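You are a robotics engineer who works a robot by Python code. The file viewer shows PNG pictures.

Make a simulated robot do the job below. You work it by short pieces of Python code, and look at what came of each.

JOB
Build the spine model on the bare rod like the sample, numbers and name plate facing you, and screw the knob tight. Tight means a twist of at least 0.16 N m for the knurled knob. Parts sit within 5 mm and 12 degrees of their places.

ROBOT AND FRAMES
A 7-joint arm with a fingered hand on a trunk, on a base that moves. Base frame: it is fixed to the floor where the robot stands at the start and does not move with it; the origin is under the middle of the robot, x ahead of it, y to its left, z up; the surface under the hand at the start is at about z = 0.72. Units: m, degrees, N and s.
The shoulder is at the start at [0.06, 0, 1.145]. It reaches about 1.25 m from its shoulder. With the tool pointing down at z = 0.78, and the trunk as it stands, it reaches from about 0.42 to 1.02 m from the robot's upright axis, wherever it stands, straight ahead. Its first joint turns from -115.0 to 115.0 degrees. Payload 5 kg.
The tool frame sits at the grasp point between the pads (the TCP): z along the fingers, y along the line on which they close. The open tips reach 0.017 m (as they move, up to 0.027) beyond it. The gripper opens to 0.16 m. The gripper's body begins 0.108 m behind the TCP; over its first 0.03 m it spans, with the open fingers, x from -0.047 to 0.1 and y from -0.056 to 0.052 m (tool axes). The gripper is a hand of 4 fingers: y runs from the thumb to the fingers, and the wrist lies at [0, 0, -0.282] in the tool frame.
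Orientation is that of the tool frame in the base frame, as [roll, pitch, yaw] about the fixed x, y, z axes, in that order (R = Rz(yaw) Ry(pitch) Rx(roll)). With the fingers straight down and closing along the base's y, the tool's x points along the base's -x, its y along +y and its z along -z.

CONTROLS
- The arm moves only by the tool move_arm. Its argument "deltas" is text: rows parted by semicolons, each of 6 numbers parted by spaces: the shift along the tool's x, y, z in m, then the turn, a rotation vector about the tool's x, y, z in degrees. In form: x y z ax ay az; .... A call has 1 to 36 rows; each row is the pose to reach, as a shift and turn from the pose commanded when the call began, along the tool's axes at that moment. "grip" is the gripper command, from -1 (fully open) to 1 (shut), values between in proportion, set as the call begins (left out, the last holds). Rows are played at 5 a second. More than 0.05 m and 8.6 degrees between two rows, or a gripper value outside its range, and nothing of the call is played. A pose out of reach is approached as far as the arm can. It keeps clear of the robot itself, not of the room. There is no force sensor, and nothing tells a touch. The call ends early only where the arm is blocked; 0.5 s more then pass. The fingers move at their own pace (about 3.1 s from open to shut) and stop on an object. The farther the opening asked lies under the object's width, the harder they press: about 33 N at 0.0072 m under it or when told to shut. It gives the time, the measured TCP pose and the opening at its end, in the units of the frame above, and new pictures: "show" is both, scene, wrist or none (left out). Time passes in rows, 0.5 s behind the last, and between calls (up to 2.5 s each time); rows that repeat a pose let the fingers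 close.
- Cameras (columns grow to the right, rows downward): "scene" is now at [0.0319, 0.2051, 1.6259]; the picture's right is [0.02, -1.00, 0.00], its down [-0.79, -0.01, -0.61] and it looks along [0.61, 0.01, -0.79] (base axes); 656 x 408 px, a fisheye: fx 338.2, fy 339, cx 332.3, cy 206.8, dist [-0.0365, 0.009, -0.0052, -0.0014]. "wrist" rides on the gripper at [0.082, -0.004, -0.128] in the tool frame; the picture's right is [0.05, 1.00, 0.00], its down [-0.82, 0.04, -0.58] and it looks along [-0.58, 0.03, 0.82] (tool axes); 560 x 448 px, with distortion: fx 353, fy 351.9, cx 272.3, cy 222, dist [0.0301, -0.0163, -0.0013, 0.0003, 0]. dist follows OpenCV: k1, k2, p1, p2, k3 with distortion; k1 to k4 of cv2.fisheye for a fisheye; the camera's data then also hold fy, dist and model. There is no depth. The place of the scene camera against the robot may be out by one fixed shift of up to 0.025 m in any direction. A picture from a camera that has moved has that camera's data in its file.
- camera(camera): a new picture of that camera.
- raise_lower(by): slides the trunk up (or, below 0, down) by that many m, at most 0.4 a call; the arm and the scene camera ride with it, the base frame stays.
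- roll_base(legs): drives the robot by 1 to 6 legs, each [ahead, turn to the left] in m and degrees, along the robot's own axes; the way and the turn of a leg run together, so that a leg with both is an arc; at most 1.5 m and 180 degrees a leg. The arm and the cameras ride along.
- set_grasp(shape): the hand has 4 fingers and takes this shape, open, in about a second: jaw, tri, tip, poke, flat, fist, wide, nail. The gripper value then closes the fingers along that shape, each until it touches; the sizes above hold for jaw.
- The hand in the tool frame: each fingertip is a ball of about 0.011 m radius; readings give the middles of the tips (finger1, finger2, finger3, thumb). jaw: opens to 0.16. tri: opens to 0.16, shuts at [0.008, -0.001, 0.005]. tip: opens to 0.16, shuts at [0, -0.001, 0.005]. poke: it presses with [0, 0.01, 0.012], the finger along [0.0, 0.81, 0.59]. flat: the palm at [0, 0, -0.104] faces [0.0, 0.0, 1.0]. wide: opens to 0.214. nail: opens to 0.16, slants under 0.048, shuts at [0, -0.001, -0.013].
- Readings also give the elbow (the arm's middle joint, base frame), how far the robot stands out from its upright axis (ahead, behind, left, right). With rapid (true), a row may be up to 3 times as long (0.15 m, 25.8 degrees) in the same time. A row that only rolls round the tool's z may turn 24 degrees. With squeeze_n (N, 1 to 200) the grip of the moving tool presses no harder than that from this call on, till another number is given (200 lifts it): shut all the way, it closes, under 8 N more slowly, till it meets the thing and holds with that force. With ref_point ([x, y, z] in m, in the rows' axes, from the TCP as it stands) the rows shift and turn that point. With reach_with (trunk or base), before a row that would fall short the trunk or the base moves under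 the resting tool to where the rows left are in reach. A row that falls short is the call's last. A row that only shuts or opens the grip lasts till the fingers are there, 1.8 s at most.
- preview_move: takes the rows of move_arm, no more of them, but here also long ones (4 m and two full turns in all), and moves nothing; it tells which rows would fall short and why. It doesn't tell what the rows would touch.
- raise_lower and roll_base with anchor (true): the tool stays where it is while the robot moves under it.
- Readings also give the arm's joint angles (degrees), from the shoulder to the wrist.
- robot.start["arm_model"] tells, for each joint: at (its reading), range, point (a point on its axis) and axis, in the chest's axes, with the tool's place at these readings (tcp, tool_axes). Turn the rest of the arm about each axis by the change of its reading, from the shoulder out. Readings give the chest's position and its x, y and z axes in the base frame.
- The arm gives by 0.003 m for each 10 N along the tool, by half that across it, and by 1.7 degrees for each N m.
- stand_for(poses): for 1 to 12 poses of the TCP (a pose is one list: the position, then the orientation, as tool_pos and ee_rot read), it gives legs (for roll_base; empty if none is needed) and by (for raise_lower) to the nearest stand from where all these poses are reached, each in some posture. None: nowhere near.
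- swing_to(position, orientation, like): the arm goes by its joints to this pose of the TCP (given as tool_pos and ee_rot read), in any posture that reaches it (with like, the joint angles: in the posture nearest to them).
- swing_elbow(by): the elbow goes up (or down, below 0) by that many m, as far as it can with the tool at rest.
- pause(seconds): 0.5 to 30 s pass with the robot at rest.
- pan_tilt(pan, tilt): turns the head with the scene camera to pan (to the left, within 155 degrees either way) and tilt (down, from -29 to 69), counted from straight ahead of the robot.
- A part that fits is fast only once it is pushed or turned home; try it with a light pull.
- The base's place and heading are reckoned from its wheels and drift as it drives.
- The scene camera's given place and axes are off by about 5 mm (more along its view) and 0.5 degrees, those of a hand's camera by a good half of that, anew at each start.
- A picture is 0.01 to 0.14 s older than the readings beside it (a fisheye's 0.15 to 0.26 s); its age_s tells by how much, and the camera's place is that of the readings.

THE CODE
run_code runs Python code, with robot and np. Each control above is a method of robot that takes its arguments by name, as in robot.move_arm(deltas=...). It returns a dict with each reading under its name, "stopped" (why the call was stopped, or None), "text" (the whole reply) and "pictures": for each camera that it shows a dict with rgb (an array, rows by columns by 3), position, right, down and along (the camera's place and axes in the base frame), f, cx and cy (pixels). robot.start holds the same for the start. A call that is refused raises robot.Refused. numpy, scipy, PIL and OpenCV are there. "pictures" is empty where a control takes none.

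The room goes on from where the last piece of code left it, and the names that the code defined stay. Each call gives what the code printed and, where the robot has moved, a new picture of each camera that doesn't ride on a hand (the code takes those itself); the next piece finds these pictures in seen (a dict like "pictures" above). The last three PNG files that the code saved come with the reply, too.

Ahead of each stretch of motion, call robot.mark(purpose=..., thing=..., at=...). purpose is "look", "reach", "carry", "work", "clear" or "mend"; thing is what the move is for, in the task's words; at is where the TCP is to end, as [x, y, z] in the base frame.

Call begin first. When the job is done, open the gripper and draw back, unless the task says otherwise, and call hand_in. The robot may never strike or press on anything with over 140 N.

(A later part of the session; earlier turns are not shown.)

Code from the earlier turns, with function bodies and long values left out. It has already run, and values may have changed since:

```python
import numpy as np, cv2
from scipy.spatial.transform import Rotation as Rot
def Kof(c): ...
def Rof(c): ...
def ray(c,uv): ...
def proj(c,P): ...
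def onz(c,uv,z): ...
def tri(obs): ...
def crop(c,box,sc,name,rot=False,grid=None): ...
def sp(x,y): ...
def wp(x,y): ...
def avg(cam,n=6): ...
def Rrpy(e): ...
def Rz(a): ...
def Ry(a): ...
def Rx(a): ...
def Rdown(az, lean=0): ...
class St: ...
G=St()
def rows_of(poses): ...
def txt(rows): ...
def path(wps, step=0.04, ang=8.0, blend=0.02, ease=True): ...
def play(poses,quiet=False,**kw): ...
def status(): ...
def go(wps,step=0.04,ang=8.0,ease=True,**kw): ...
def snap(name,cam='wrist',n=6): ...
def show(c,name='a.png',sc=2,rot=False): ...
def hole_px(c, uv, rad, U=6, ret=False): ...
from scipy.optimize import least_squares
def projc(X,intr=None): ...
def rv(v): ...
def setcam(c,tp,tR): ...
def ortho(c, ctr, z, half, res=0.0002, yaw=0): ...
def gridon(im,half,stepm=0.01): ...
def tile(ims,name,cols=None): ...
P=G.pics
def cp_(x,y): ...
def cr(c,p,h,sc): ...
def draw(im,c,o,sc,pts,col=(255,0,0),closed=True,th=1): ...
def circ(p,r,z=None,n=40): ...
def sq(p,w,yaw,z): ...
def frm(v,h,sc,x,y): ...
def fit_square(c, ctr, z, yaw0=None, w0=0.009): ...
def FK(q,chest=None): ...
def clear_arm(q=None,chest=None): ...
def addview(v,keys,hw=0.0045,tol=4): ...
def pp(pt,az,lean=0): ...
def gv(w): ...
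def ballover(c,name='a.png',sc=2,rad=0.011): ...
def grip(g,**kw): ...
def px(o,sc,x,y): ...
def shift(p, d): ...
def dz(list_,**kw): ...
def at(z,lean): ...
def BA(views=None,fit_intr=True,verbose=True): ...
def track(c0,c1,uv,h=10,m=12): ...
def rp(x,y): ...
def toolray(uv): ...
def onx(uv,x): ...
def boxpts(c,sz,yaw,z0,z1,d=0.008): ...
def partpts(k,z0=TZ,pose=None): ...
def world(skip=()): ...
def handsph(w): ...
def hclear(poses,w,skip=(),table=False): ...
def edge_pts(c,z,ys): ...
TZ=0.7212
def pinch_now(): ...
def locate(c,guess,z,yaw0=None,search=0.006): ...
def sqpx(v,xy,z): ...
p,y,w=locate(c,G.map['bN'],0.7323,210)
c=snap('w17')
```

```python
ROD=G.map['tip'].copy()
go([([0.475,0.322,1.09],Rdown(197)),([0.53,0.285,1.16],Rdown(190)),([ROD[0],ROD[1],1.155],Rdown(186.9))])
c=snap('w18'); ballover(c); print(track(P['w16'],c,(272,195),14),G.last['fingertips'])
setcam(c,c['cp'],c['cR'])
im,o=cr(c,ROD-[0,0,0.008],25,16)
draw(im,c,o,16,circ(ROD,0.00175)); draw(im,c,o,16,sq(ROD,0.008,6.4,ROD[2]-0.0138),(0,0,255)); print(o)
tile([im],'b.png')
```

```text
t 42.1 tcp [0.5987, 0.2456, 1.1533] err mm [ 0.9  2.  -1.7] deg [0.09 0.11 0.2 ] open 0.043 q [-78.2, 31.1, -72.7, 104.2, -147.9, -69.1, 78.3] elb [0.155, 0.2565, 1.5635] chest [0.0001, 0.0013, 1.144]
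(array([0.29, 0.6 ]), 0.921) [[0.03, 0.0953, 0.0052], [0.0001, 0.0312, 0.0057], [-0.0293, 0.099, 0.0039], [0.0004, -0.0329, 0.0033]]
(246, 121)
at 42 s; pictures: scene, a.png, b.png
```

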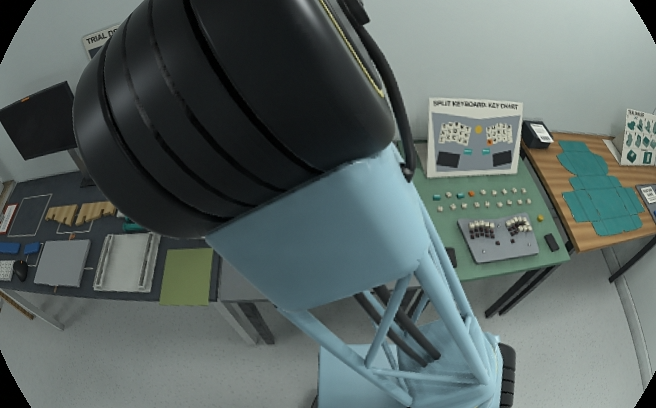

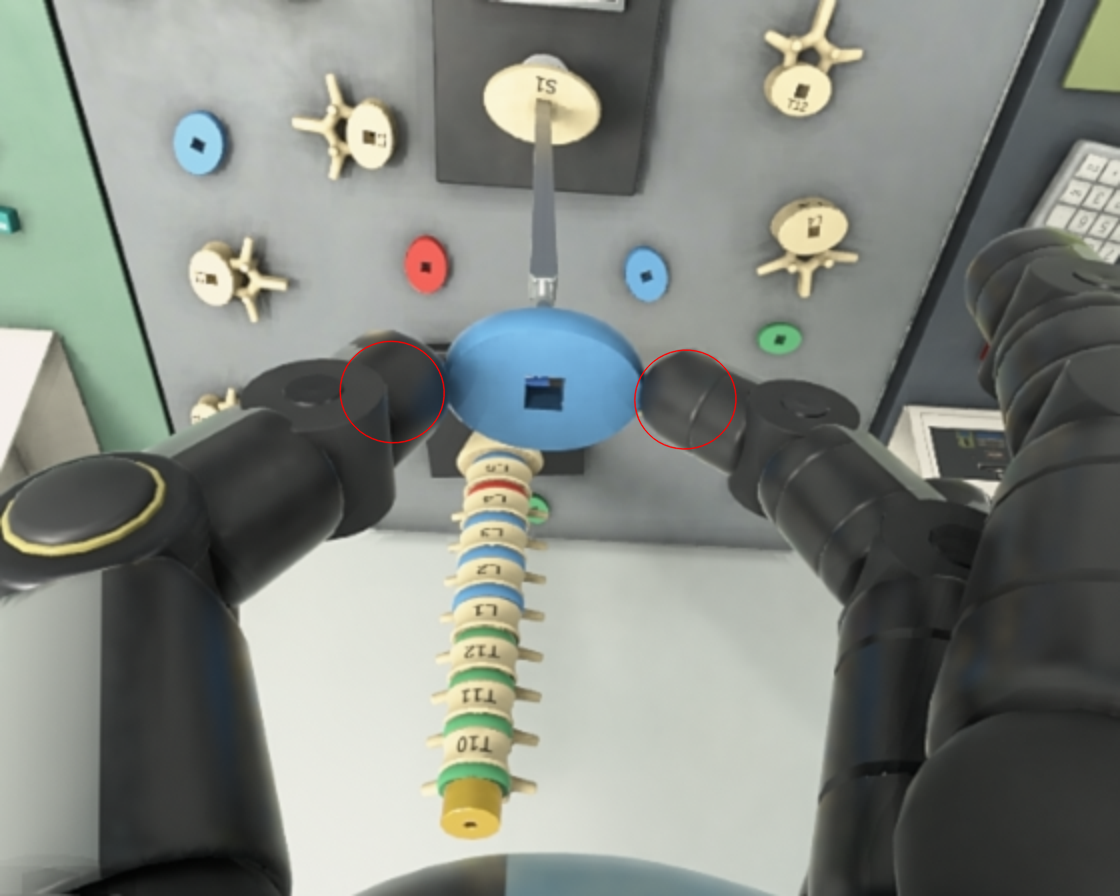

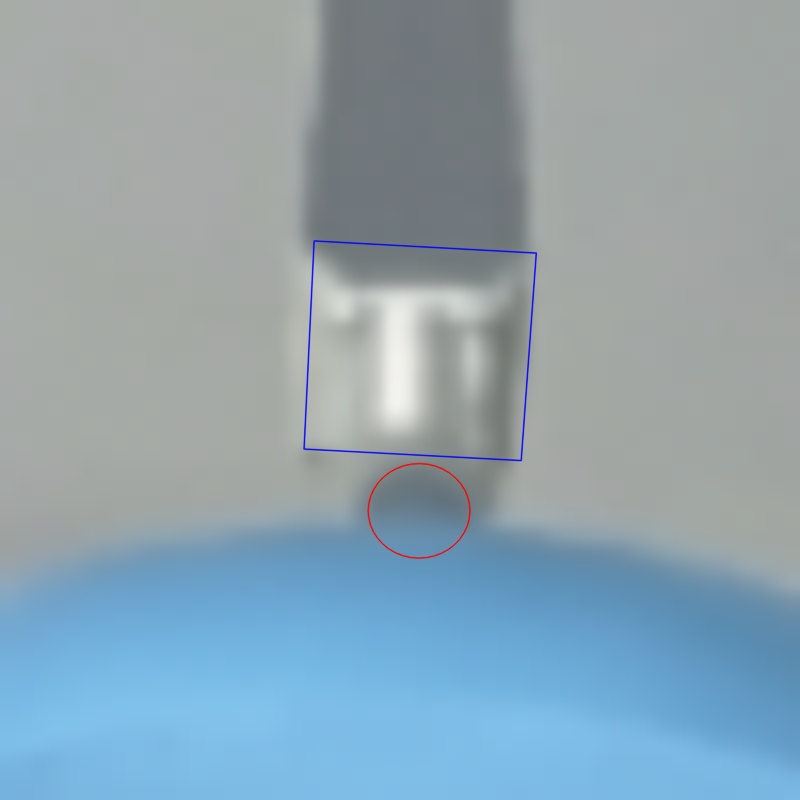

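```python
def autoobs(c,keys=None,tol=4):
    setcam(c,c['cp'],c['cR']); O=[]
    for k in (keys or [k for k in G.left if k in G.map and k not in('T10','T11','bF','gH','plate')]+['sknob']):
        p=G.map[k]; dep=(p-c['position'])@c['along']
        if dep<0.08: continue
        uv=proj(c,p)[0]
        if not(8<uv[0]<552 and 8<uv[1]<440): continue
        r=hole_px(c,uv,(0.004 if k not in('sknob','knob') else 0.002)*353/dep,ret=True)
        if r is None or np.linalg.norm(r[0]-uv)>tol or r[1]<90 or r[2]>0.65*r[1]: continue
        O.append((k,p,r[0],0.3))
    return O
def posefit(c,O,sp=0.001,sr=0.003):
    Pn=np.array([o[1] for o in O]); U=np.array([o[2] for o in O]); Sg=np.array([o[3] for o in O])
    def res(x):
        tp=c['cp']+x[:3]; tR=rv(x[3:])@c['cR']; X=(Pn-tp-tR@G.tm)@(tR@G.Rm)
        return np.r_[((projc(X)-U)/Sg[:,None]).ravel(),x[:3]/sp,x[3:]/sr]
    s=least_squares(res,np.zeros(6),loss='soft_l1',x_scale=0.001); x=s.x
    setcam(c,c['cp']+x[:3],rv(x[3:])@c['cR'])
    e=res(x)[:2*len(O)].reshape(-1,2)*Sg[:,None]
    print('pose err mm',(x[:3]*1000).round(2),'deg',np.degrees(x[3:]).round(2),{o[0]:round(float(np.linalg.norm(v)),1) for o,v in zip(O,e)})
def rodc(sx,sy): return ROD+Rz(6.4)@np.array([sx*0.004,sy*0.004,-0.0137])
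G.left.discard('bN')
O=autoobs(c)+[('rNR',rodc(-1,-1),px(o,16,305,245),0.4),('rNL',rodc(-1,1),px(o,16,528,255),0.4)]
posefit(c,O)
hb=np.array([-0.0001,-0.0001,0.0179]); d=ROD-(c['ep']+c['eR']@hb); print('to tip',d)
def thread(d,dyaw=0,depth=0.004):
    L=-d[2]+depth; ds=[0.25*L,0.55*L,L-0.011,L-0.005,L]; fs=[0.6,1,1,1,1]
    play([(G.p+[d[0]*f,d[1]*f,-z],Rz(dyaw*f)@G.R) for f,z in zip(fs,ds)])
thread(d)
c=snap('w19'); ballover(c); print(track(P['w18'],c,(272,190),30))
```

```text
pose err mm [ 0.33  0.36 -0.96] deg [0.03 0.12 0.4 ] {'L4': 0.2, 'bR': 0.1, 'L1': 0.2, 'red': 0.1, 'T12': 0.2, 'L2': 0.1, 'gL': 0.1, 'bM': 0.1, 'sknob': 0.1, 'rNR': 0.1, 'rNL': 0.2}
to tip [-0.0004 -0.0003 -0.0337]
t 43.6 tcp [0.5974, 0.2443, 1.1161] err mm [ 0.   1.  -1.2] deg [ 0.01 -0.1   0.3 ] open 0.043 q [-77.2, 32.8, -70.9, 107.0, -145.6, -65.4, 76.5] elb [0.1616, 0.2655, 1.5569] chest [-0.0, 0.0012, 1.144]
(array([-0.04, -0.01]), 0.966)
at 44 s; pictures: scene, a.png
```

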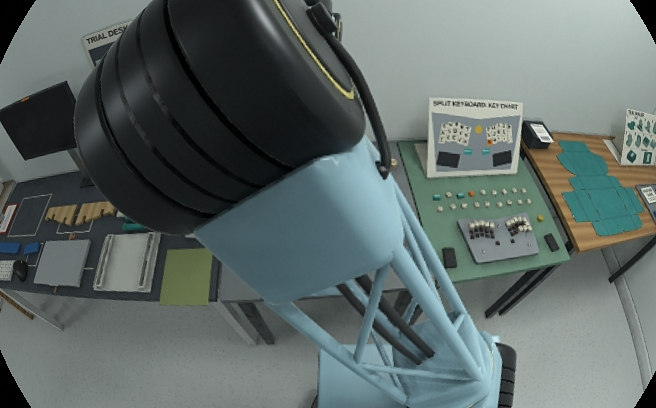

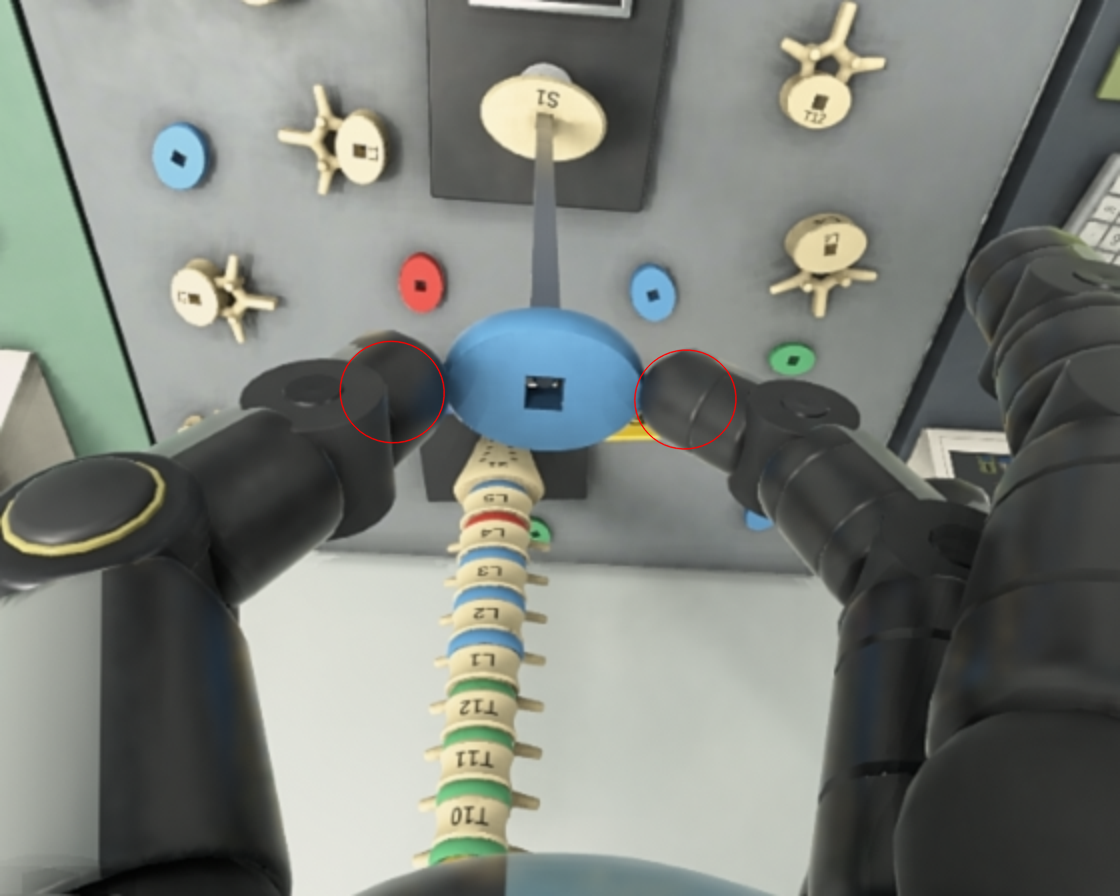

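```python
dz([0.004,0.009,0.015,0.024,0.036])
c=snap('w20'); ballover(c); print(track(P['w18'],c,(240,190),12),track(P['w18'],c,(305,195),12))
pin=pinch_now(); PX=pin[:2].copy(); az=186.9; print(pin)
print(robot.preview_move(deltas=txt(rows_of(path([at(1.05,4),at(1.01,35),at(0.83,35)],step=0.025,ang=6))))['text'])
```

```text
t 45.1 tcp [0.5976, 0.2428, 1.0809] err mm [ 0.2 -0.5 -0.4] deg [ 0.11 -0.09  0.2 ] open 0.0428 q [-75.4, 34.9, -68.6, 109.0, -142.9, -62.2, 74.4] elb [0.1719, 0.276, 1.547] chest [-0.0, 0.0012, 1.144]
(array([-1.73, -0.06]), 0.99) (array([9.42, 1.2 ]), 0.768)
[0.5974 0.2433 1.0763]
every row is in reach
fingertips at the last pose, as now bent (base frame): [[0.562, 0.335, 0.812], [0.595, 0.276, 0.829], [0.609, 0.345, 0.848], [0.601, 0.211, 0.83]]
at 45 s; pictures: scene, a.png
```

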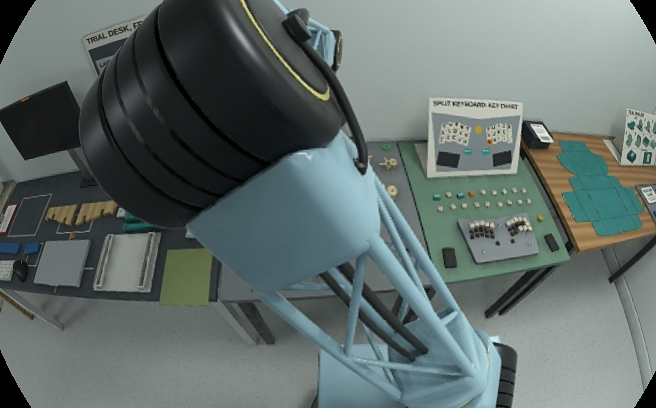

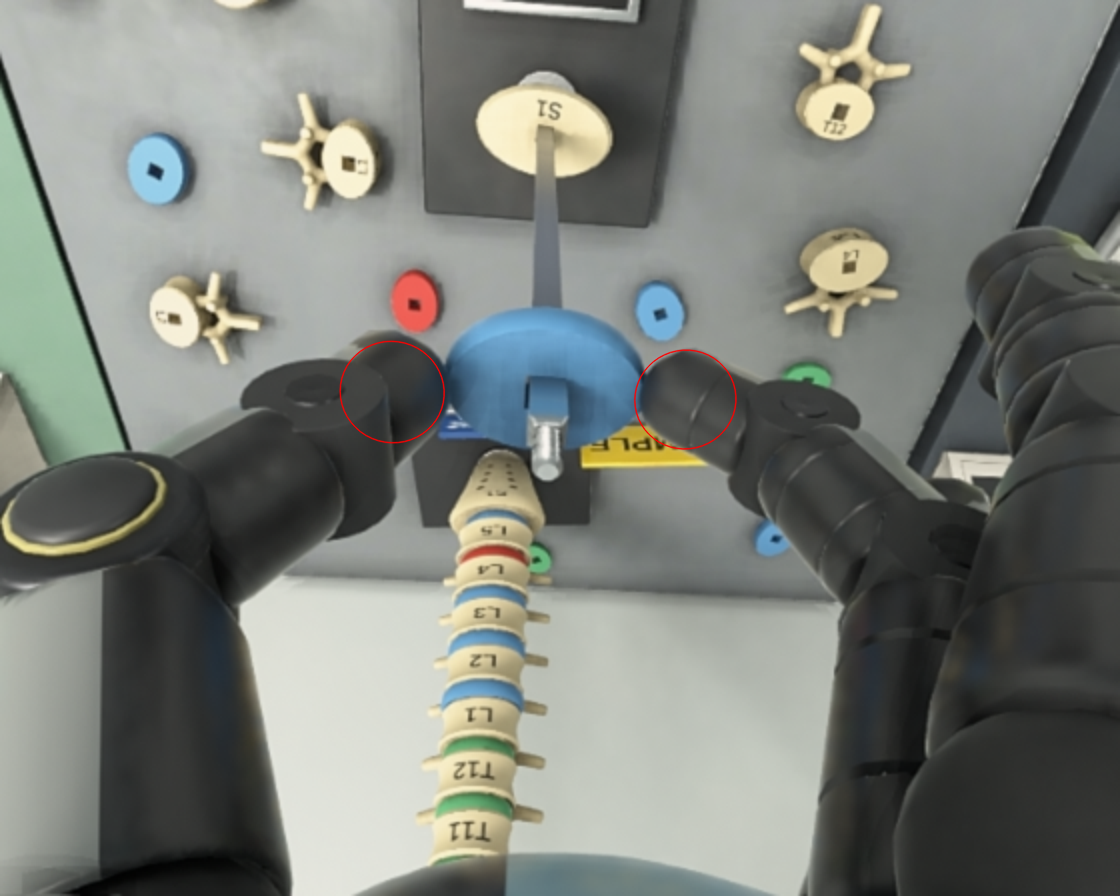

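```python
PX=PX+[0.0002,0.0006]
go([at(1.015,0)],step=0.025,quiet=True)
go([at(1.015,20)],ang=6,squeeze_n=3)
c=snap('w21'); ballover(c)
```

```text
t 47.9 tcp [0.596, 0.2442, 1.0202] err mm [0.1 0.5 0.5] deg [ 0.17  0.12 -0.03] open 0.0404 q [-82.6, 30.6, -66.6, 125.5, -130.3, -29.7, 65.8] elb [0.1337, 0.2641, 1.5668] chest [-0.0, 0.0014, 1.1434]
at 48 s; pictures: scene, a.png
```

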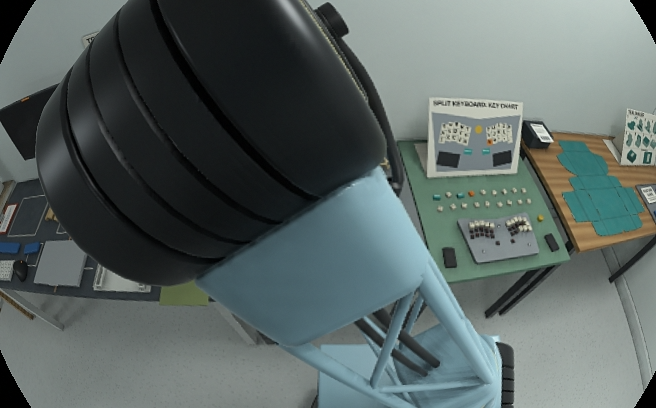

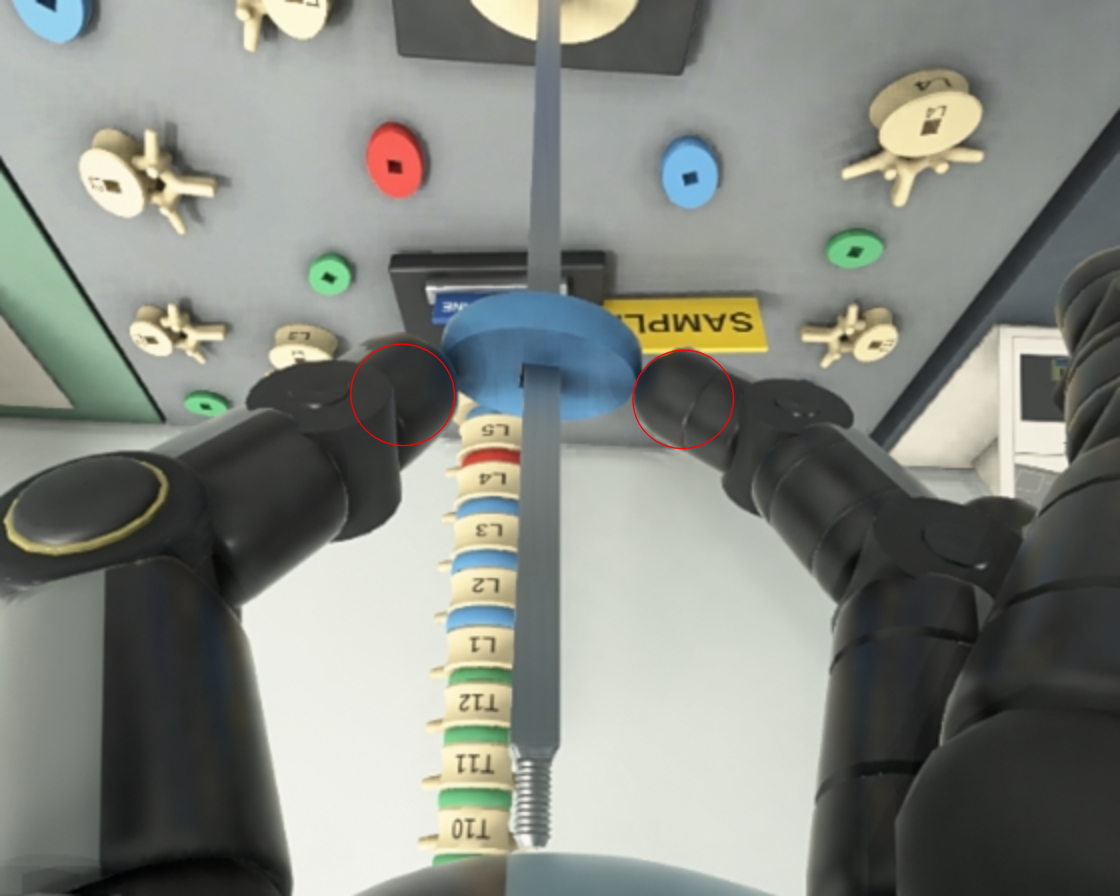

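```python
robot.mark(purpose='clear',thing='blue disc',at=list(np.round(G.p,3)))
grip(gv(0.072))
c=snap('w22'); show(c,'a.png',2,True)
```

```text
t 49.8 open 0.0714 [-0.0007, 0.0458, 0.0057] [-0.0002, -0.0477, 0.0036] None
at 50 s; pictures: scene, a.png
```

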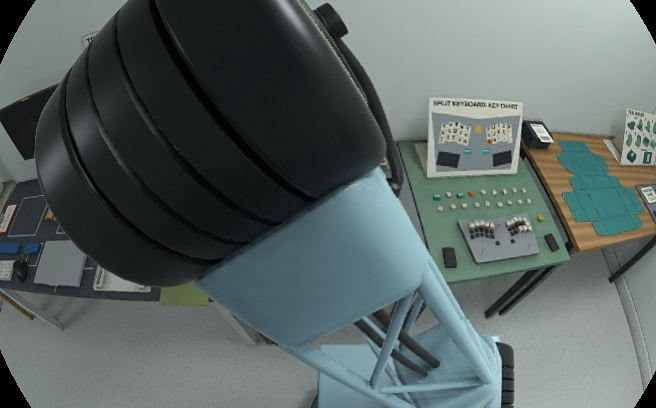

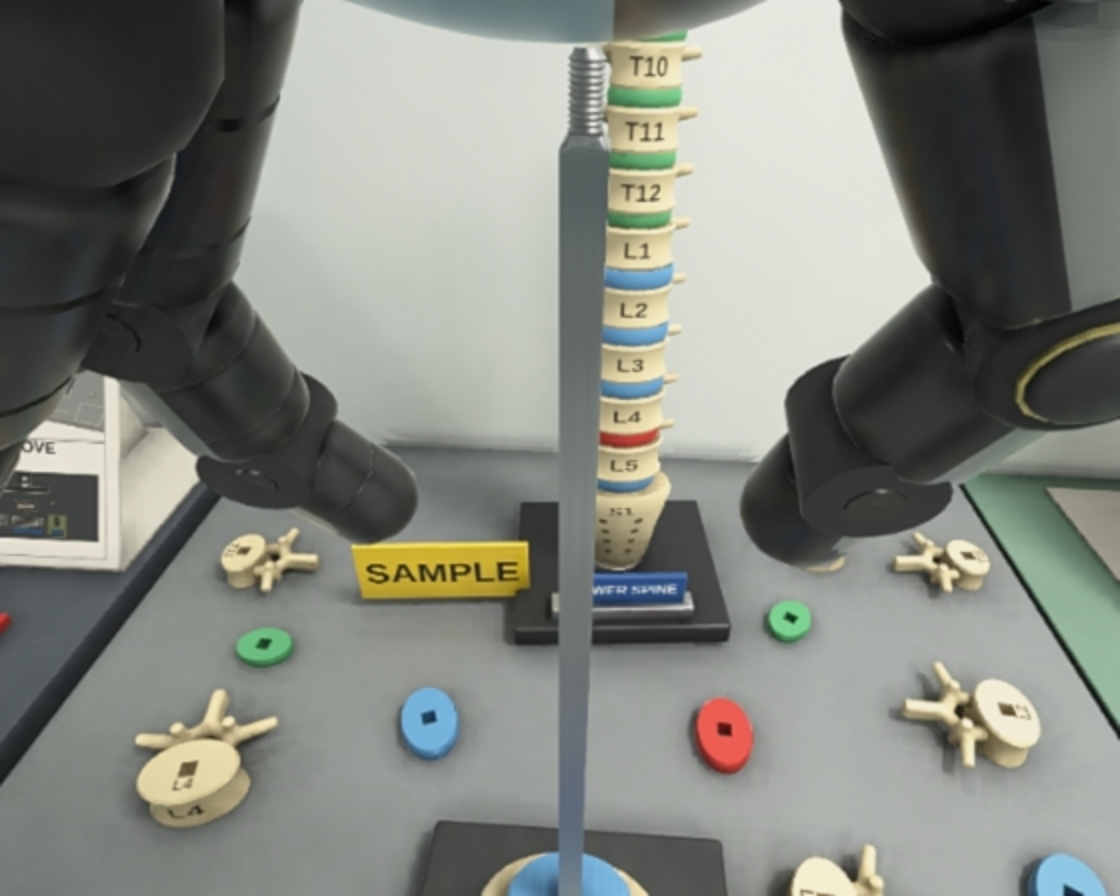

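```python
G.stack=0.8252
def IK(p,R,q0,chest=None,wq=None):
    q0=np.array(q0,float); wq=np.array([0,0,1,0,0,0,0]) if wq is None else wq
    def f(q):
        pts,ax,Rr=FK(q,chest); return np.r_[(pts[7]-p)*1000,Rot.from_matrix(Rr@R.T).as_rotvec(degrees=True)*3,(q-q0)*(wq*0.05+0.001)]
    s=least_squares(f,q0); return s.x,np.abs(s.fun[:6]).max()
qa,e=IK(np.array([0.595,0.235,1.15]),Rdown(180,5),[-78,31,-70,104,-145,-65,72]); print(qa,e)
for zt in(0.80,0.95,1.1):
    qb,e=IK(np.array([0.555,0.0704,zt]),Rdown(47.5),[-10,30,0,110,0,30,70]); print(qb,e)
    tr=[FK(qa+(qb-qa)*t) for t in np.linspace(0,1,11)]
    for t in tr: print('  ',t[0][7].round(3),t[2][:,2].round(2),hclear([(t[0][7],t[2])],0.072)[0])
```

```text
[ -80.3338   24.5183  -70.0098  108.6798 -154.5338  -59.8045   90.6514] 1.2648029664531958e-05
[ -7.9519  37.2448   0.0153 127.4523  -0.0617  15.3101  50.5158] 2.8890445972455572e-05
   [0.595 0.235 1.15 ] [ 0.09  0.   -1.  ] (0.045, 'rod')
   [0.626 0.277 1.114] [ 0.15  0.19 -0.97] (0.015, 'rod')
   [0.664 0.299 1.086] [ 0.25  0.33 -0.91] (0.03, 'rod')
   [0.704 0.299 1.062] [ 0.37  0.38 -0.85] (0.032, 'rod')
   [0.739 0.275 1.035] [ 0.48  0.37 -0.8 ] (0.024, 'rod')
   [0.761 0.232 1.001] [ 0.56  0.28 -0.78] (-0.006, 'sample')
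   [0.762 0.177 0.96 ] [ 0.58  0.16 -0.8 ] (0.008, 'sample')
   [0.739 0.124 0.913] [ 0.53  0.03 -0.85] (0.063, 'rod')
   [0.692 0.082 0.866] [ 0.39 -0.06 -0.92] (0.077, 'rod')
   [0.627 0.063 0.826] [ 0.21 -0.07 -0.98] (0.053, 'L5')
   [0.555 0.07  0.8  ] [-0. -0. -1.] (0.039, 'L5')
[ -7.9635  20.4244   0.0039 126.9038  -0.0183  32.6789  50.4754] 1.4588047991295696e-05
   [0.595 0.235 1.15 ] [ 0.09  0.   -1.  ] (0.045, 'rod')
   [0.635 0.276 1.128] [ 0.19  0.21 -0.96] (0.025, 'rod')
   [0.681 0.295 1.12 ] [ 0.32  0.35 -0.88] (0.05, 'rod')
   [0.727 0.287 1.117] [ 0.47  0.39 -0.79] (0.072, 'rod')
   [0.764 0.253 1.111] [ 0.6   0.33 -0.72] (0.058, 'sample')
   [0.783 0.201 1.096] [ 0.68  0.21 -0.7 ] (0.035, 'sample')
   [0.779 0.142 1.069] [ 0.68  0.06 -0.73] (0.051, 'sample')
   [0.749 0.09  1.034] [ 0.59 -0.07 -0.8 ] (0.088, 'rod')
   [0.695 0.057 0.996] [ 0.43 -0.14 -0.89] (0.094, 'rod')
   [0.627 0.049 0.966] [ 0.22 -0.12 -0.97] (0.097, 'rod')
   [0.555 0.07  0.95 ] [-0. -0. -1.] (0.092, 'rod')
[ -7.9684   7.8151   0.0006 120.3142  -0.0117  51.8779  50.4701] 8.73100900287382e-06
   [0.595 0.235 1.15 ] [ 0.09  0.   -1.  ] (0.045, 'rod')
   [0.649 0.278 1.144] [ 0.24  0.23 -0.94] (0.043, 'rod')
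   [0.706 0.293 1.158] [ 0.41  0.36 -0.84] (0.085, 'rod')
   [0.76  0.275 1.18 ] [ 0.59  0.37 -0.72] (0.096, 'sample')
   [0.799 0.229 1.195] [ 0.73  0.28 -0.63] (0.082, 'sample')
   [0.815 0.166 1.198] [ 0.79  0.11 -0.6 ] (0.108, 'sample')
   [0.803 0.101 1.184] [ 0.76 -0.06 -0.65] (0.156, 'sample')
   [0.763 0.05  1.157] [ 0.64 -0.19 -0.74] (0.175, 'rod')
   [0.702 0.026 1.127] [ 0.45 -0.23 -0.86] (0.169, 'rod')
   [0.629 0.034 1.105] [ 0.23 -0.16 -0.96] (0.153, 'rod')
   [0.555 0.07  1.1  ] [-0. -0. -1.] (0.146, 'rod')
at 50 s; pictures: none, as the robot has not moved
```

```python
for (pa,Ra) in((np.array([0.56,0.10,1.0]),Rdown(180,15)),(np.array([0.56,0.09,0.97]),Rdown(180,8))):
  for j3 in(-45,-65):
    qa,e=IK(pa,Ra,[-60,31,j3,120,-135,-30,72]); qb,e=IK(np.array([0.555,0.0704,0.82]),Rdown(47.5),[-10,30,0,110,0,30,70]); print(qa.round(),qb.round())
    tr=[FK(qa+(qb-qa)*t) for t in np.linspace(0,1,9)]
    for t in tr: print('  ',t[0][7].round(3),t[2][:,2].round(2),hclear([(t[0][7],t[2])],0.072)[0])
poses=path([pp([0.592,0.243,1.135],186,10),pp([0.57,0.12,1.135],182,10),(np.array([0.56,0.09,0.97]),Rdown(180,8))]); print(hclear(poses,0.072),len(poses))
```

```text
[ -54.   15.  -45.  134. -159.  -22.   82.] [ -8.  35.   0. 128.  -0.  17.  51.]
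   [0.56 0.1  1.  ] [ 0.26  0.   -0.97] (0.016, 'rod')
   [0.592 0.121 0.988] [ 0.33  0.07 -0.94] (-0.0, 'rod')
   [0.623 0.123 0.976] [ 0.41  0.08 -0.91] (0.025, 'rod')
   [0.647 0.11  0.96 ] [ 0.45  0.04 -0.89] (0.067, 'rod')
   [0.656 0.086 0.938] [ 0.45 -0.03 -0.89] (0.065, 'rod')
   [0.649 0.062 0.909] [ 0.4  -0.1  -0.91] (0.067, 'rod')
   [0.625 0.047 0.876] [ 0.29 -0.13 -0.95] (0.077, 'rod')
   [0.591 0.048 0.845] [ 0.15 -0.1  -0.98] (0.068, 'L5')
   [0.555 0.07  0.82 ] [-0. -0. -1.] (0.058, 'L5')
[ -70.   23.  -65.  134. -137.  -27.   62.] [ -8.  35.   0. 128.  -0.  17.  51.]
   [0.56 0.1  1.  ] [ 0.26 -0.   -0.97] (0.016, 'rod')
   [0.599 0.112 0.985] [ 0.35  0.04 -0.93] (-0.001, 'rod')
   [0.632 0.108 0.97 ] [ 0.43  0.04 -0.9 ] (0.039, 'rod')
   [0.653 0.091 0.951] [ 0.47 -0.01 -0.88] (0.081, 'rod')
   [0.659 0.068 0.926] [ 0.46 -0.08 -0.88] (0.076, 'rod')
   [0.649 0.047 0.897] [ 0.4  -0.14 -0.91] (0.077, 'rod')
   [0.624 0.036 0.866] [ 0.28 -0.16 -0.95] (0.084, 'rod')
   [0.59  0.043 0.838] [ 0.14 -0.12 -0.98] (0.061, 'L5')
   [0.555 0.07  0.82 ] [-0. -0. -1.] (0.058, 'L5')
[ -50.   22.  -45.  131. -150.  -29.   73.] [ -8.  35.   0. 128.  -0.  17.  51.]
   [0.56 0.09 0.97] [ 0.14  0.   -0.99] (0.025, 'rod')
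   [0.597 0.115 0.957] [ 0.25  0.09 -0.96] (-0.002, 'rod')
   [0.632 0.119 0.947] [ 0.35  0.11 -0.93] (0.037, 'rod')
   [0.658 0.107 0.934] [ 0.42  0.07 -0.9 ] (0.078, 'rod')
   [0.668 0.084 0.916] [ 0.44  0.   -0.9 ] (0.067, 'rod')
   [0.659 0.06  0.892] [ 0.4  -0.07 -0.92] (0.071, 'rod')
   [0.633 0.045 0.865] [ 0.29 -0.12 -0.95] (0.082, 'rod')
   [0.596 0.047 0.839] [ 0.15 -0.1  -0.98] (0.064, 'L5')
   [0.555 0.07  0.82 ] [-0. -0. -1.] (0.058, 'L5')
[ -65.   31.  -65.  131. -130.  -37.   55.] [ -8.  35.   0. 128.  -0.  17.  51.]
   [0.56 0.09 0.97] [ 0.14 -0.   -0.99] (0.025, 'rod')
   [0.604 0.105 0.95 ] [ 0.27  0.07 -0.96] (0.006, 'rod')
   [0.641 0.102 0.934] [ 0.37  0.07 -0.93] (0.052, 'rod')
   [0.665 0.086 0.917] [ 0.44  0.03 -0.9 ] (0.09, 'rod')
   [0.672 0.063 0.897] [ 0.45 -0.05 -0.89] (0.082, 'rod')
   [0.66  0.042 0.874] [ 0.4  -0.11 -0.91] (0.085, 'rod')
   [0.633 0.032 0.85 ] [ 0.29 -0.14 -0.95] (0.073, 'L5')
   [0.595 0.04  0.83 ] [ 0.15 -0.11 -0.98] (0.053, 'L5')
   [0.555 0.07  0.82 ] [-0. -0. -1.] (0.058, 'L5')
[(0.005, 'rod'), (0.144, 'stack'), (0.2, 'L5')] 12
at 50 s; pictures: none, as the robot has not moved
```

```python
pa,Ra=np.array([0.55,0.01,1.02]),Rdown(172,12)
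for j3 in(-45,-65):
    qa,e=IK(pa,Ra,[-60,31,j3,120,-135,-30,72]); qb,e=IK(np.array([0.555,0.0704,0.82]),Rdown(47.5),[-10,30,0,110,0,30,70]); print(qa.round(),qb.round())
    tr=[FK(qa+(qb-qa)*t) for t in np.linspace(0,1,17)]
    print(hclear([(t[0][7],t[2]) for t in tr],0.072),[t[0][7].round(2) for t in tr[::4]])
poses=path([pp([0.594,0.243,1.16],186,12),pp([0.57,0.13,1.15],180,12),(pa,Ra)]); print(hclear(poses,0.072),len(poses))
print(robot.preview_move(deltas=txt(rows_of(poses)))['text'])
```

```text
[ -44.   11.  -45.  134. -166.  -27.   87.] [ -8.  35.   0. 128.  -0.  17.  51.]
[(0.058, 'L5'), (0.063, 'rod'), (0.083, 'base')] [array([0.55, 0.01, 1.02]), array([0.63, 0.06, 1.  ]), array([0.67, 0.05, 0.96]), array([0.64, 0.03, 0.89]), array([0.56, 0.07, 0.82])]
[ -61.   17.  -65.  134. -150.  -30.   72.] [ -8.  35.   0. 128.  -0.  17.  51.]
[(0.057, 'L5'), (0.072, 'rod'), (0.083, 'base')] [array([0.55, 0.01, 1.02]), array([0.63, 0.05, 0.99]), array([0.67, 0.03, 0.95]), array([0.64, 0.02, 0.88]), array([0.56, 0.07, 0.82])]
[(0.031, 'rod'), (0.187, 'stack'), (0.241, 'sample')] 13
every row is in reach
fingertips at the last pose, as now bent (base frame): [[0.536, 0.138, 1.027], [0.558, 0.056, 1.013], [0.594, 0.127, 1.036], [0.545, -0.037, 1.015]]
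at 50 s; pictures: scene
```

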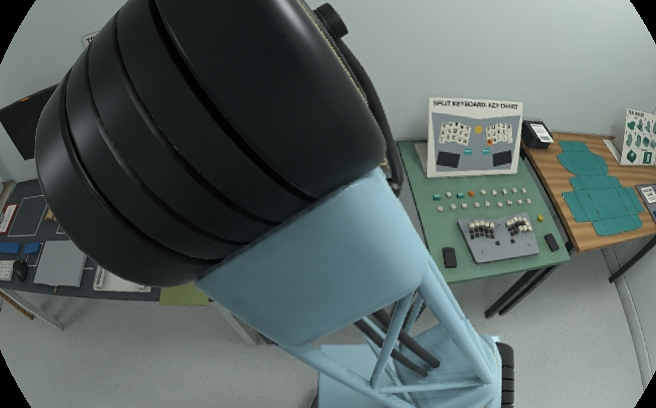

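```python
robot.mark(purpose='reach',thing='vertebra L5',at=[0.555,0.070,0.742])
play(poses)
qa=np.array(G.last['joint angles']); tr=[FK(qa+(qb-qa)*t) for t in np.linspace(0,1,17)]
print(hclear([(t[0][7],t[2]) for t in tr],0.072),[t[0][7].round(2) for t in tr[::4]])
c=snap('w23'); show(c,'a.png',2,True)
```

```text
t 52.9 tcp [0.5501, 0.0112, 1.0187] err mm [ 0.1  1.2 -1.3] deg [-0.17  0.23 -0.04] open 0.0716 q [-69.3, 27.4, -78.2, 133.7, -133.2, -36.8, 55.8] elb [0.1844, 0.2052, 1.5843] chest [0.0001, 0.0015, 1.1441]
[(0.052, 'L5'), (0.08, 'rod'), (0.083, 'base')] [array([0.55, 0.01, 1.02]), array([0.64, 0.03, 0.98]), array([0.67, 0.01, 0.93]), array([0.63, 0.01, 0.86]), array([0.56, 0.07, 0.82])]
at 53 s; pictures: scene, a.png
```

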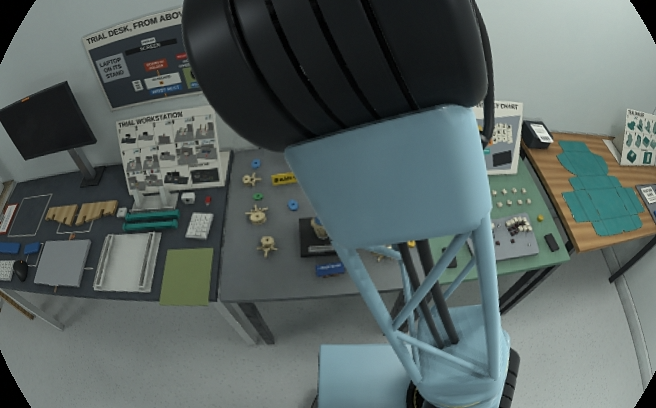

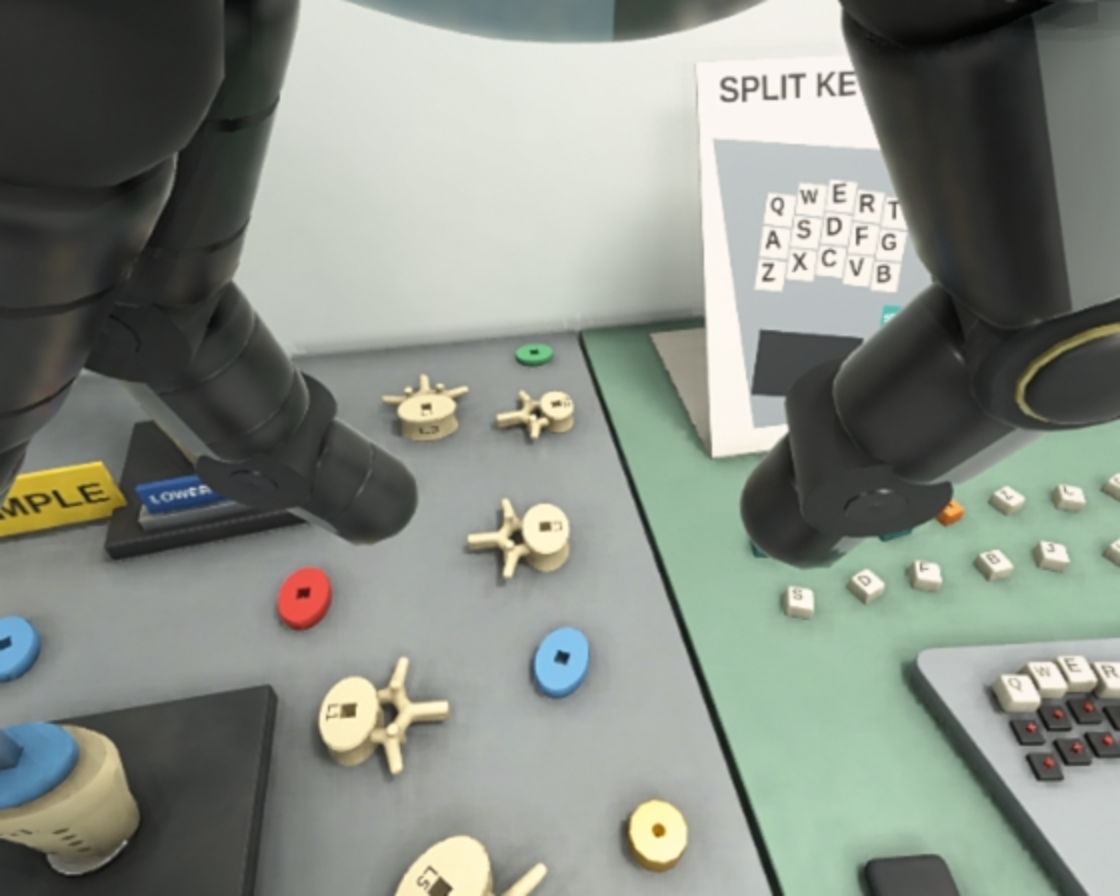

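```python
Rt=Rdown(47.5); pt=np.array([0.555,0.0704,0.83])
r=robot.swing_to(position=pt.tolist(),orientation=Rot.from_matrix(Rt).as_euler('xyz',degrees=True).tolist(),like=[-8,34,0,128,0,18,51]); G.last=r; G.p,G.R=pt,Rt; print(r['stopped']); status()
c=snap('w24'); ballover(c)
print(locate(c,G.map['L5'],0.7477,47.5),G.map['L5'])
```

```text
None
t 58.3 tcp [0.5554, 0.0704, 0.8292] err mm [ 0.4  0.  -0.8] deg [-0.13 -0.29  0.2 ] open 0.0716 q [-8.4, 33.9, -0.2, 128.0, -0.3, 17.9, 50.7] elb [0.3724, 0.0447, 1.5372] chest [0.0006, -0.0002, 1.1453]
(array([0.5544, 0.0726, 0.7477]), np.float64(47.88238456933343), np.float64(8.572614925230276)) [0.5549 0.0705 0.7475]
at 58 s; pictures: scene, a.png
```

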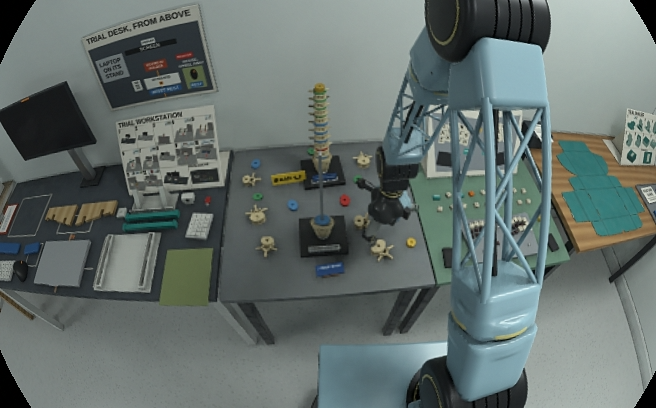

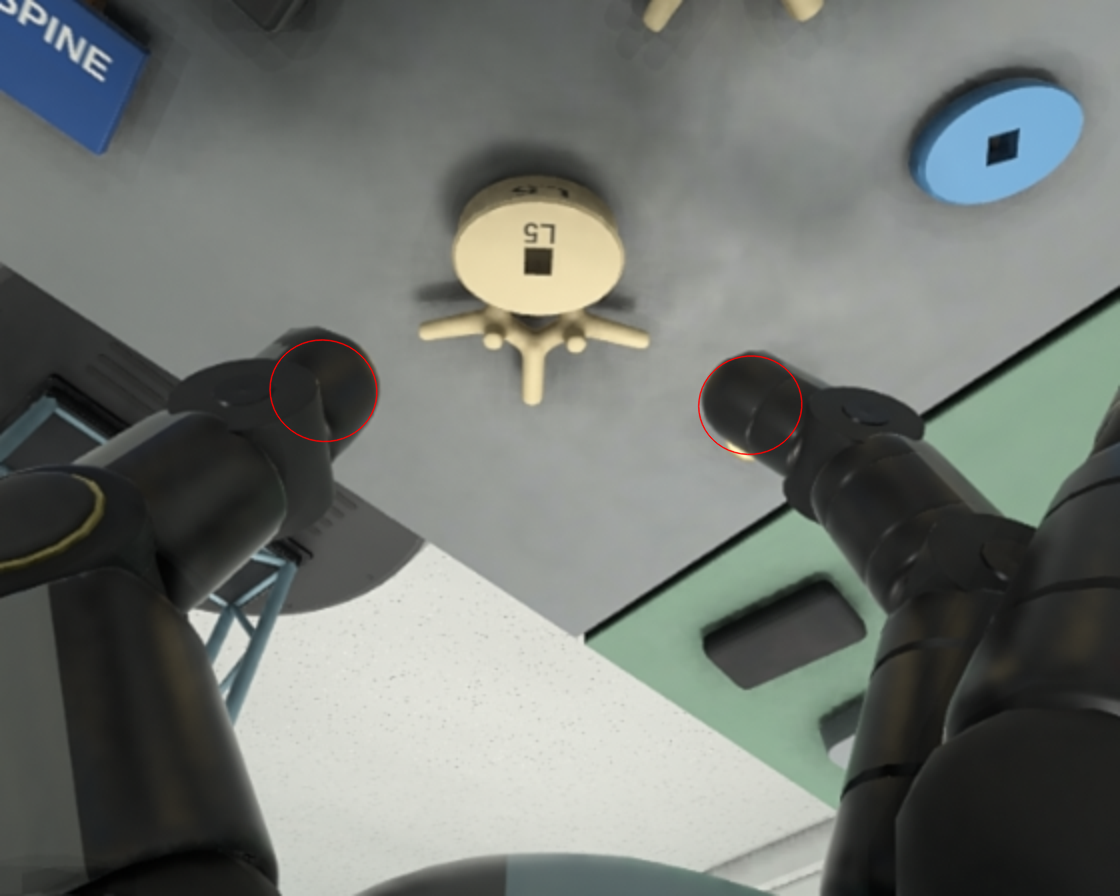

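```python
def inhand(c,z,yaw0,guess_tool=(0,0)):
    # hole in the tool frame, while the part stands on the table with its top at z
    setcam(c,c['cp'],c['cR']); g=c['cp']+c['cR']@np.array([guess_tool[0],guess_tool[1],0]); p,y,w=locate(c,g,z,yaw0)
    azc=np.degrees(np.arctan2(c['cR'][1,0],c['cR'][0,0]))
    return c['cR'].T@(p-c['cp']),(y-azc+45)%90-45,w
go([pp([0.5547,0.0718,TZ+0.0155],47.8)],step=0.025)
c=snap('w25'); ballover(c); print(inhand(c,0.7475,47.8))
```

```text
t 60.0 tcp [0.5538, 0.0724, 0.7429] err mm [-0.9  0.6  1.2] deg [-0.13 -0.29 -0.1 ] open 0.0716 q [-8.6, 44.4, -0.3, 126.2, 0.4, 9.2, 50.3] elb [0.4402, 0.0542, 1.474] chest [0.0007, -0.0005, 1.1453]
(array([ 0.0018, -0.0005, -0.0058]), np.float64(0.1705348898252197), np.float64(8.500461614431305))
at 60 s; pictures: scene, a.png
```

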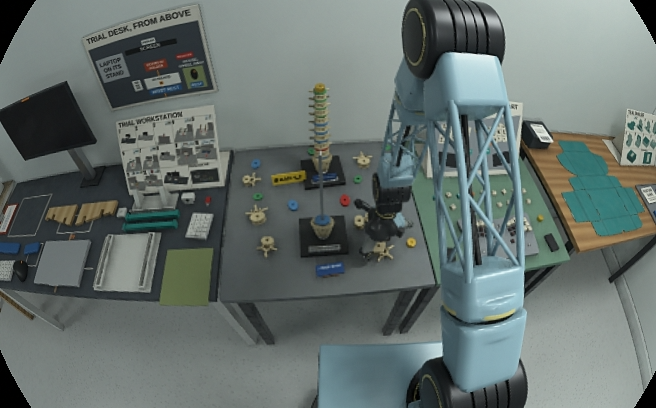

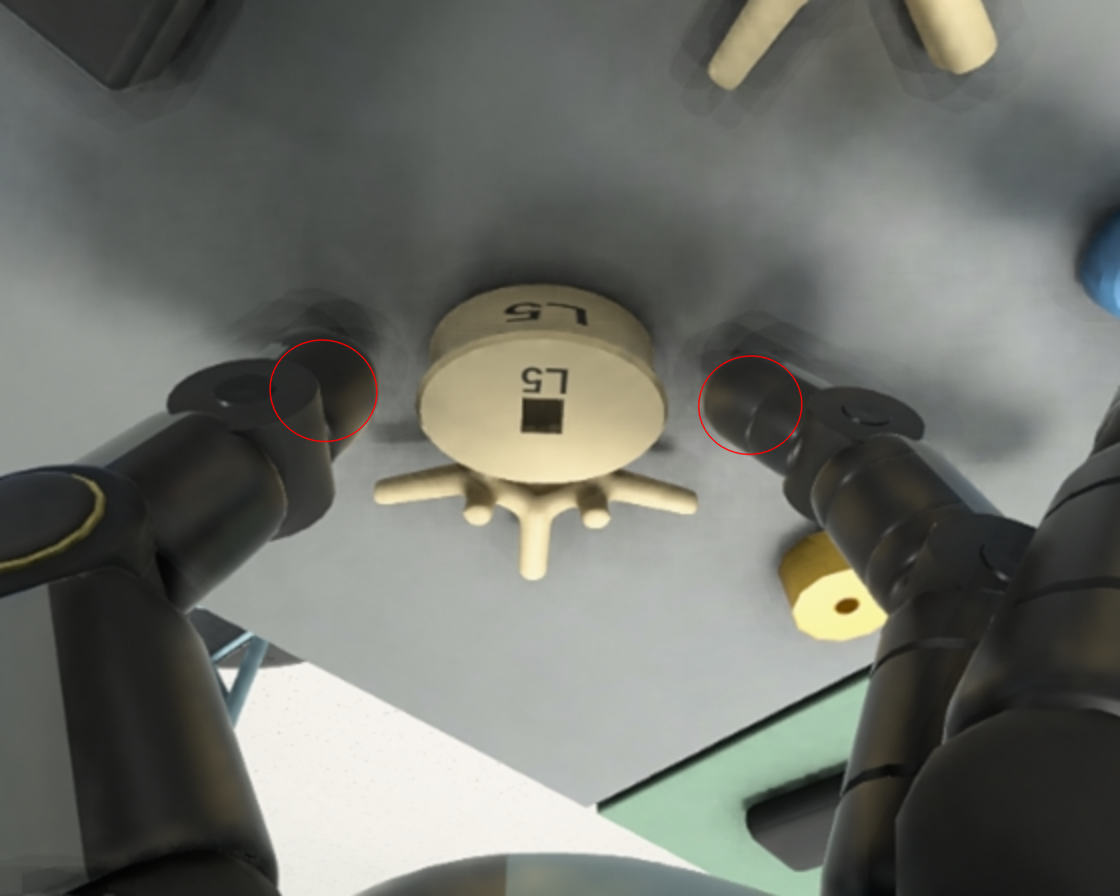

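```python
grip(1,squeeze_n=10)
c=snap('w26'); ballover(c); print(inhand(c,0.7475,47.8))
```

```text
t 61.7 open 0.0497 [0.0, 0.034, 0.0057] [0.0004, -0.038, 0.0029] None
(array([ 0.0012, -0.001 , -0.0058]), np.float64(0.028574391045154357), np.float64(8.521076652193688))
at 62 s; pictures: scene, a.png
```

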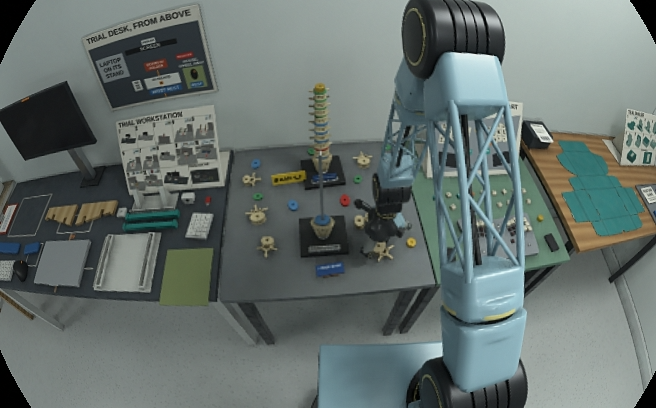

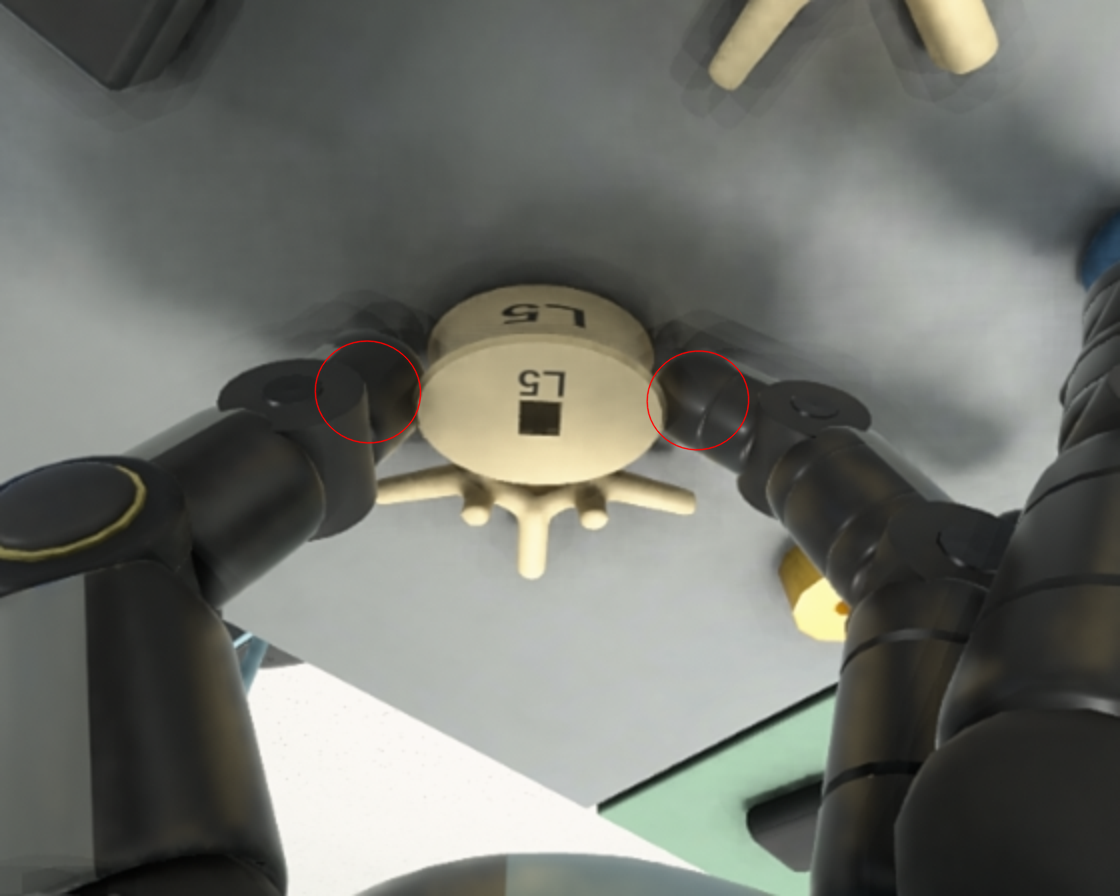

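```python
G.left.discard('L5'); robot.mark(purpose='carry',thing='vertebra L5',at=[0.598,0.243,0.845])
HOV=np.array([ROD[0],ROD[1],1.163])
poses=path([(G.p+[0,0,0.06],Rdown(50)),([0.56,0.085,1.10],Rdown(135)),([0.575,0.16,1.17],Rdown(165)),(HOV,Rdown(186.6))]); print(hclear(poses[1:],0.05),len(poses))
play(poses)
def rodview(c,name='b.png'):
    setcam(c,c['cp'],c['cR']); im,o=cr(c,ROD-[0,0,0.008],25,16)
    draw(im,c,o,16,circ(ROD,0.00175)); draw(im,c,o,16,sq(ROD,0.008,6.4,ROD[2]-0.0137),(0,0,255)); tile([im],name)
    print('pred corners',((proj(c,[rodc(-1,-1),rodc(-1,1)])-o+.5)*16-.5).round()); return o
c=snap('w27'); ballover(c); o=rodview(c)
for uv,h in(((270,203),16),((272,158),10),((266,275),12)): print(track(P['w26'],c,uv,h))
```

```text
[(0.024, 'rod'), (0.048, 'bR'), (0.05, 'knob')] 21
t 66.4 tcp [0.5969, 0.245, 1.1634] err mm [-0.9  1.4  0.4] deg [-0.11  0.09  0.2 ] open 0.0494 q [5.8, 16.6, 36.3, 103.5, -10.9, 63.5, -62.5] elb [0.2367, 0.006, 1.6127] chest [0.0006, -0.0002, 1.1449]
pred corners [[316. 240.]
 [532. 251.]]
(array([0.17, 0.05]), 0.955)
(array([0.27, 0.05]), 0.87)
(array([-1.26, -2.15]), 0.881)
at 66 s; pictures: scene, a.png, b.png
```

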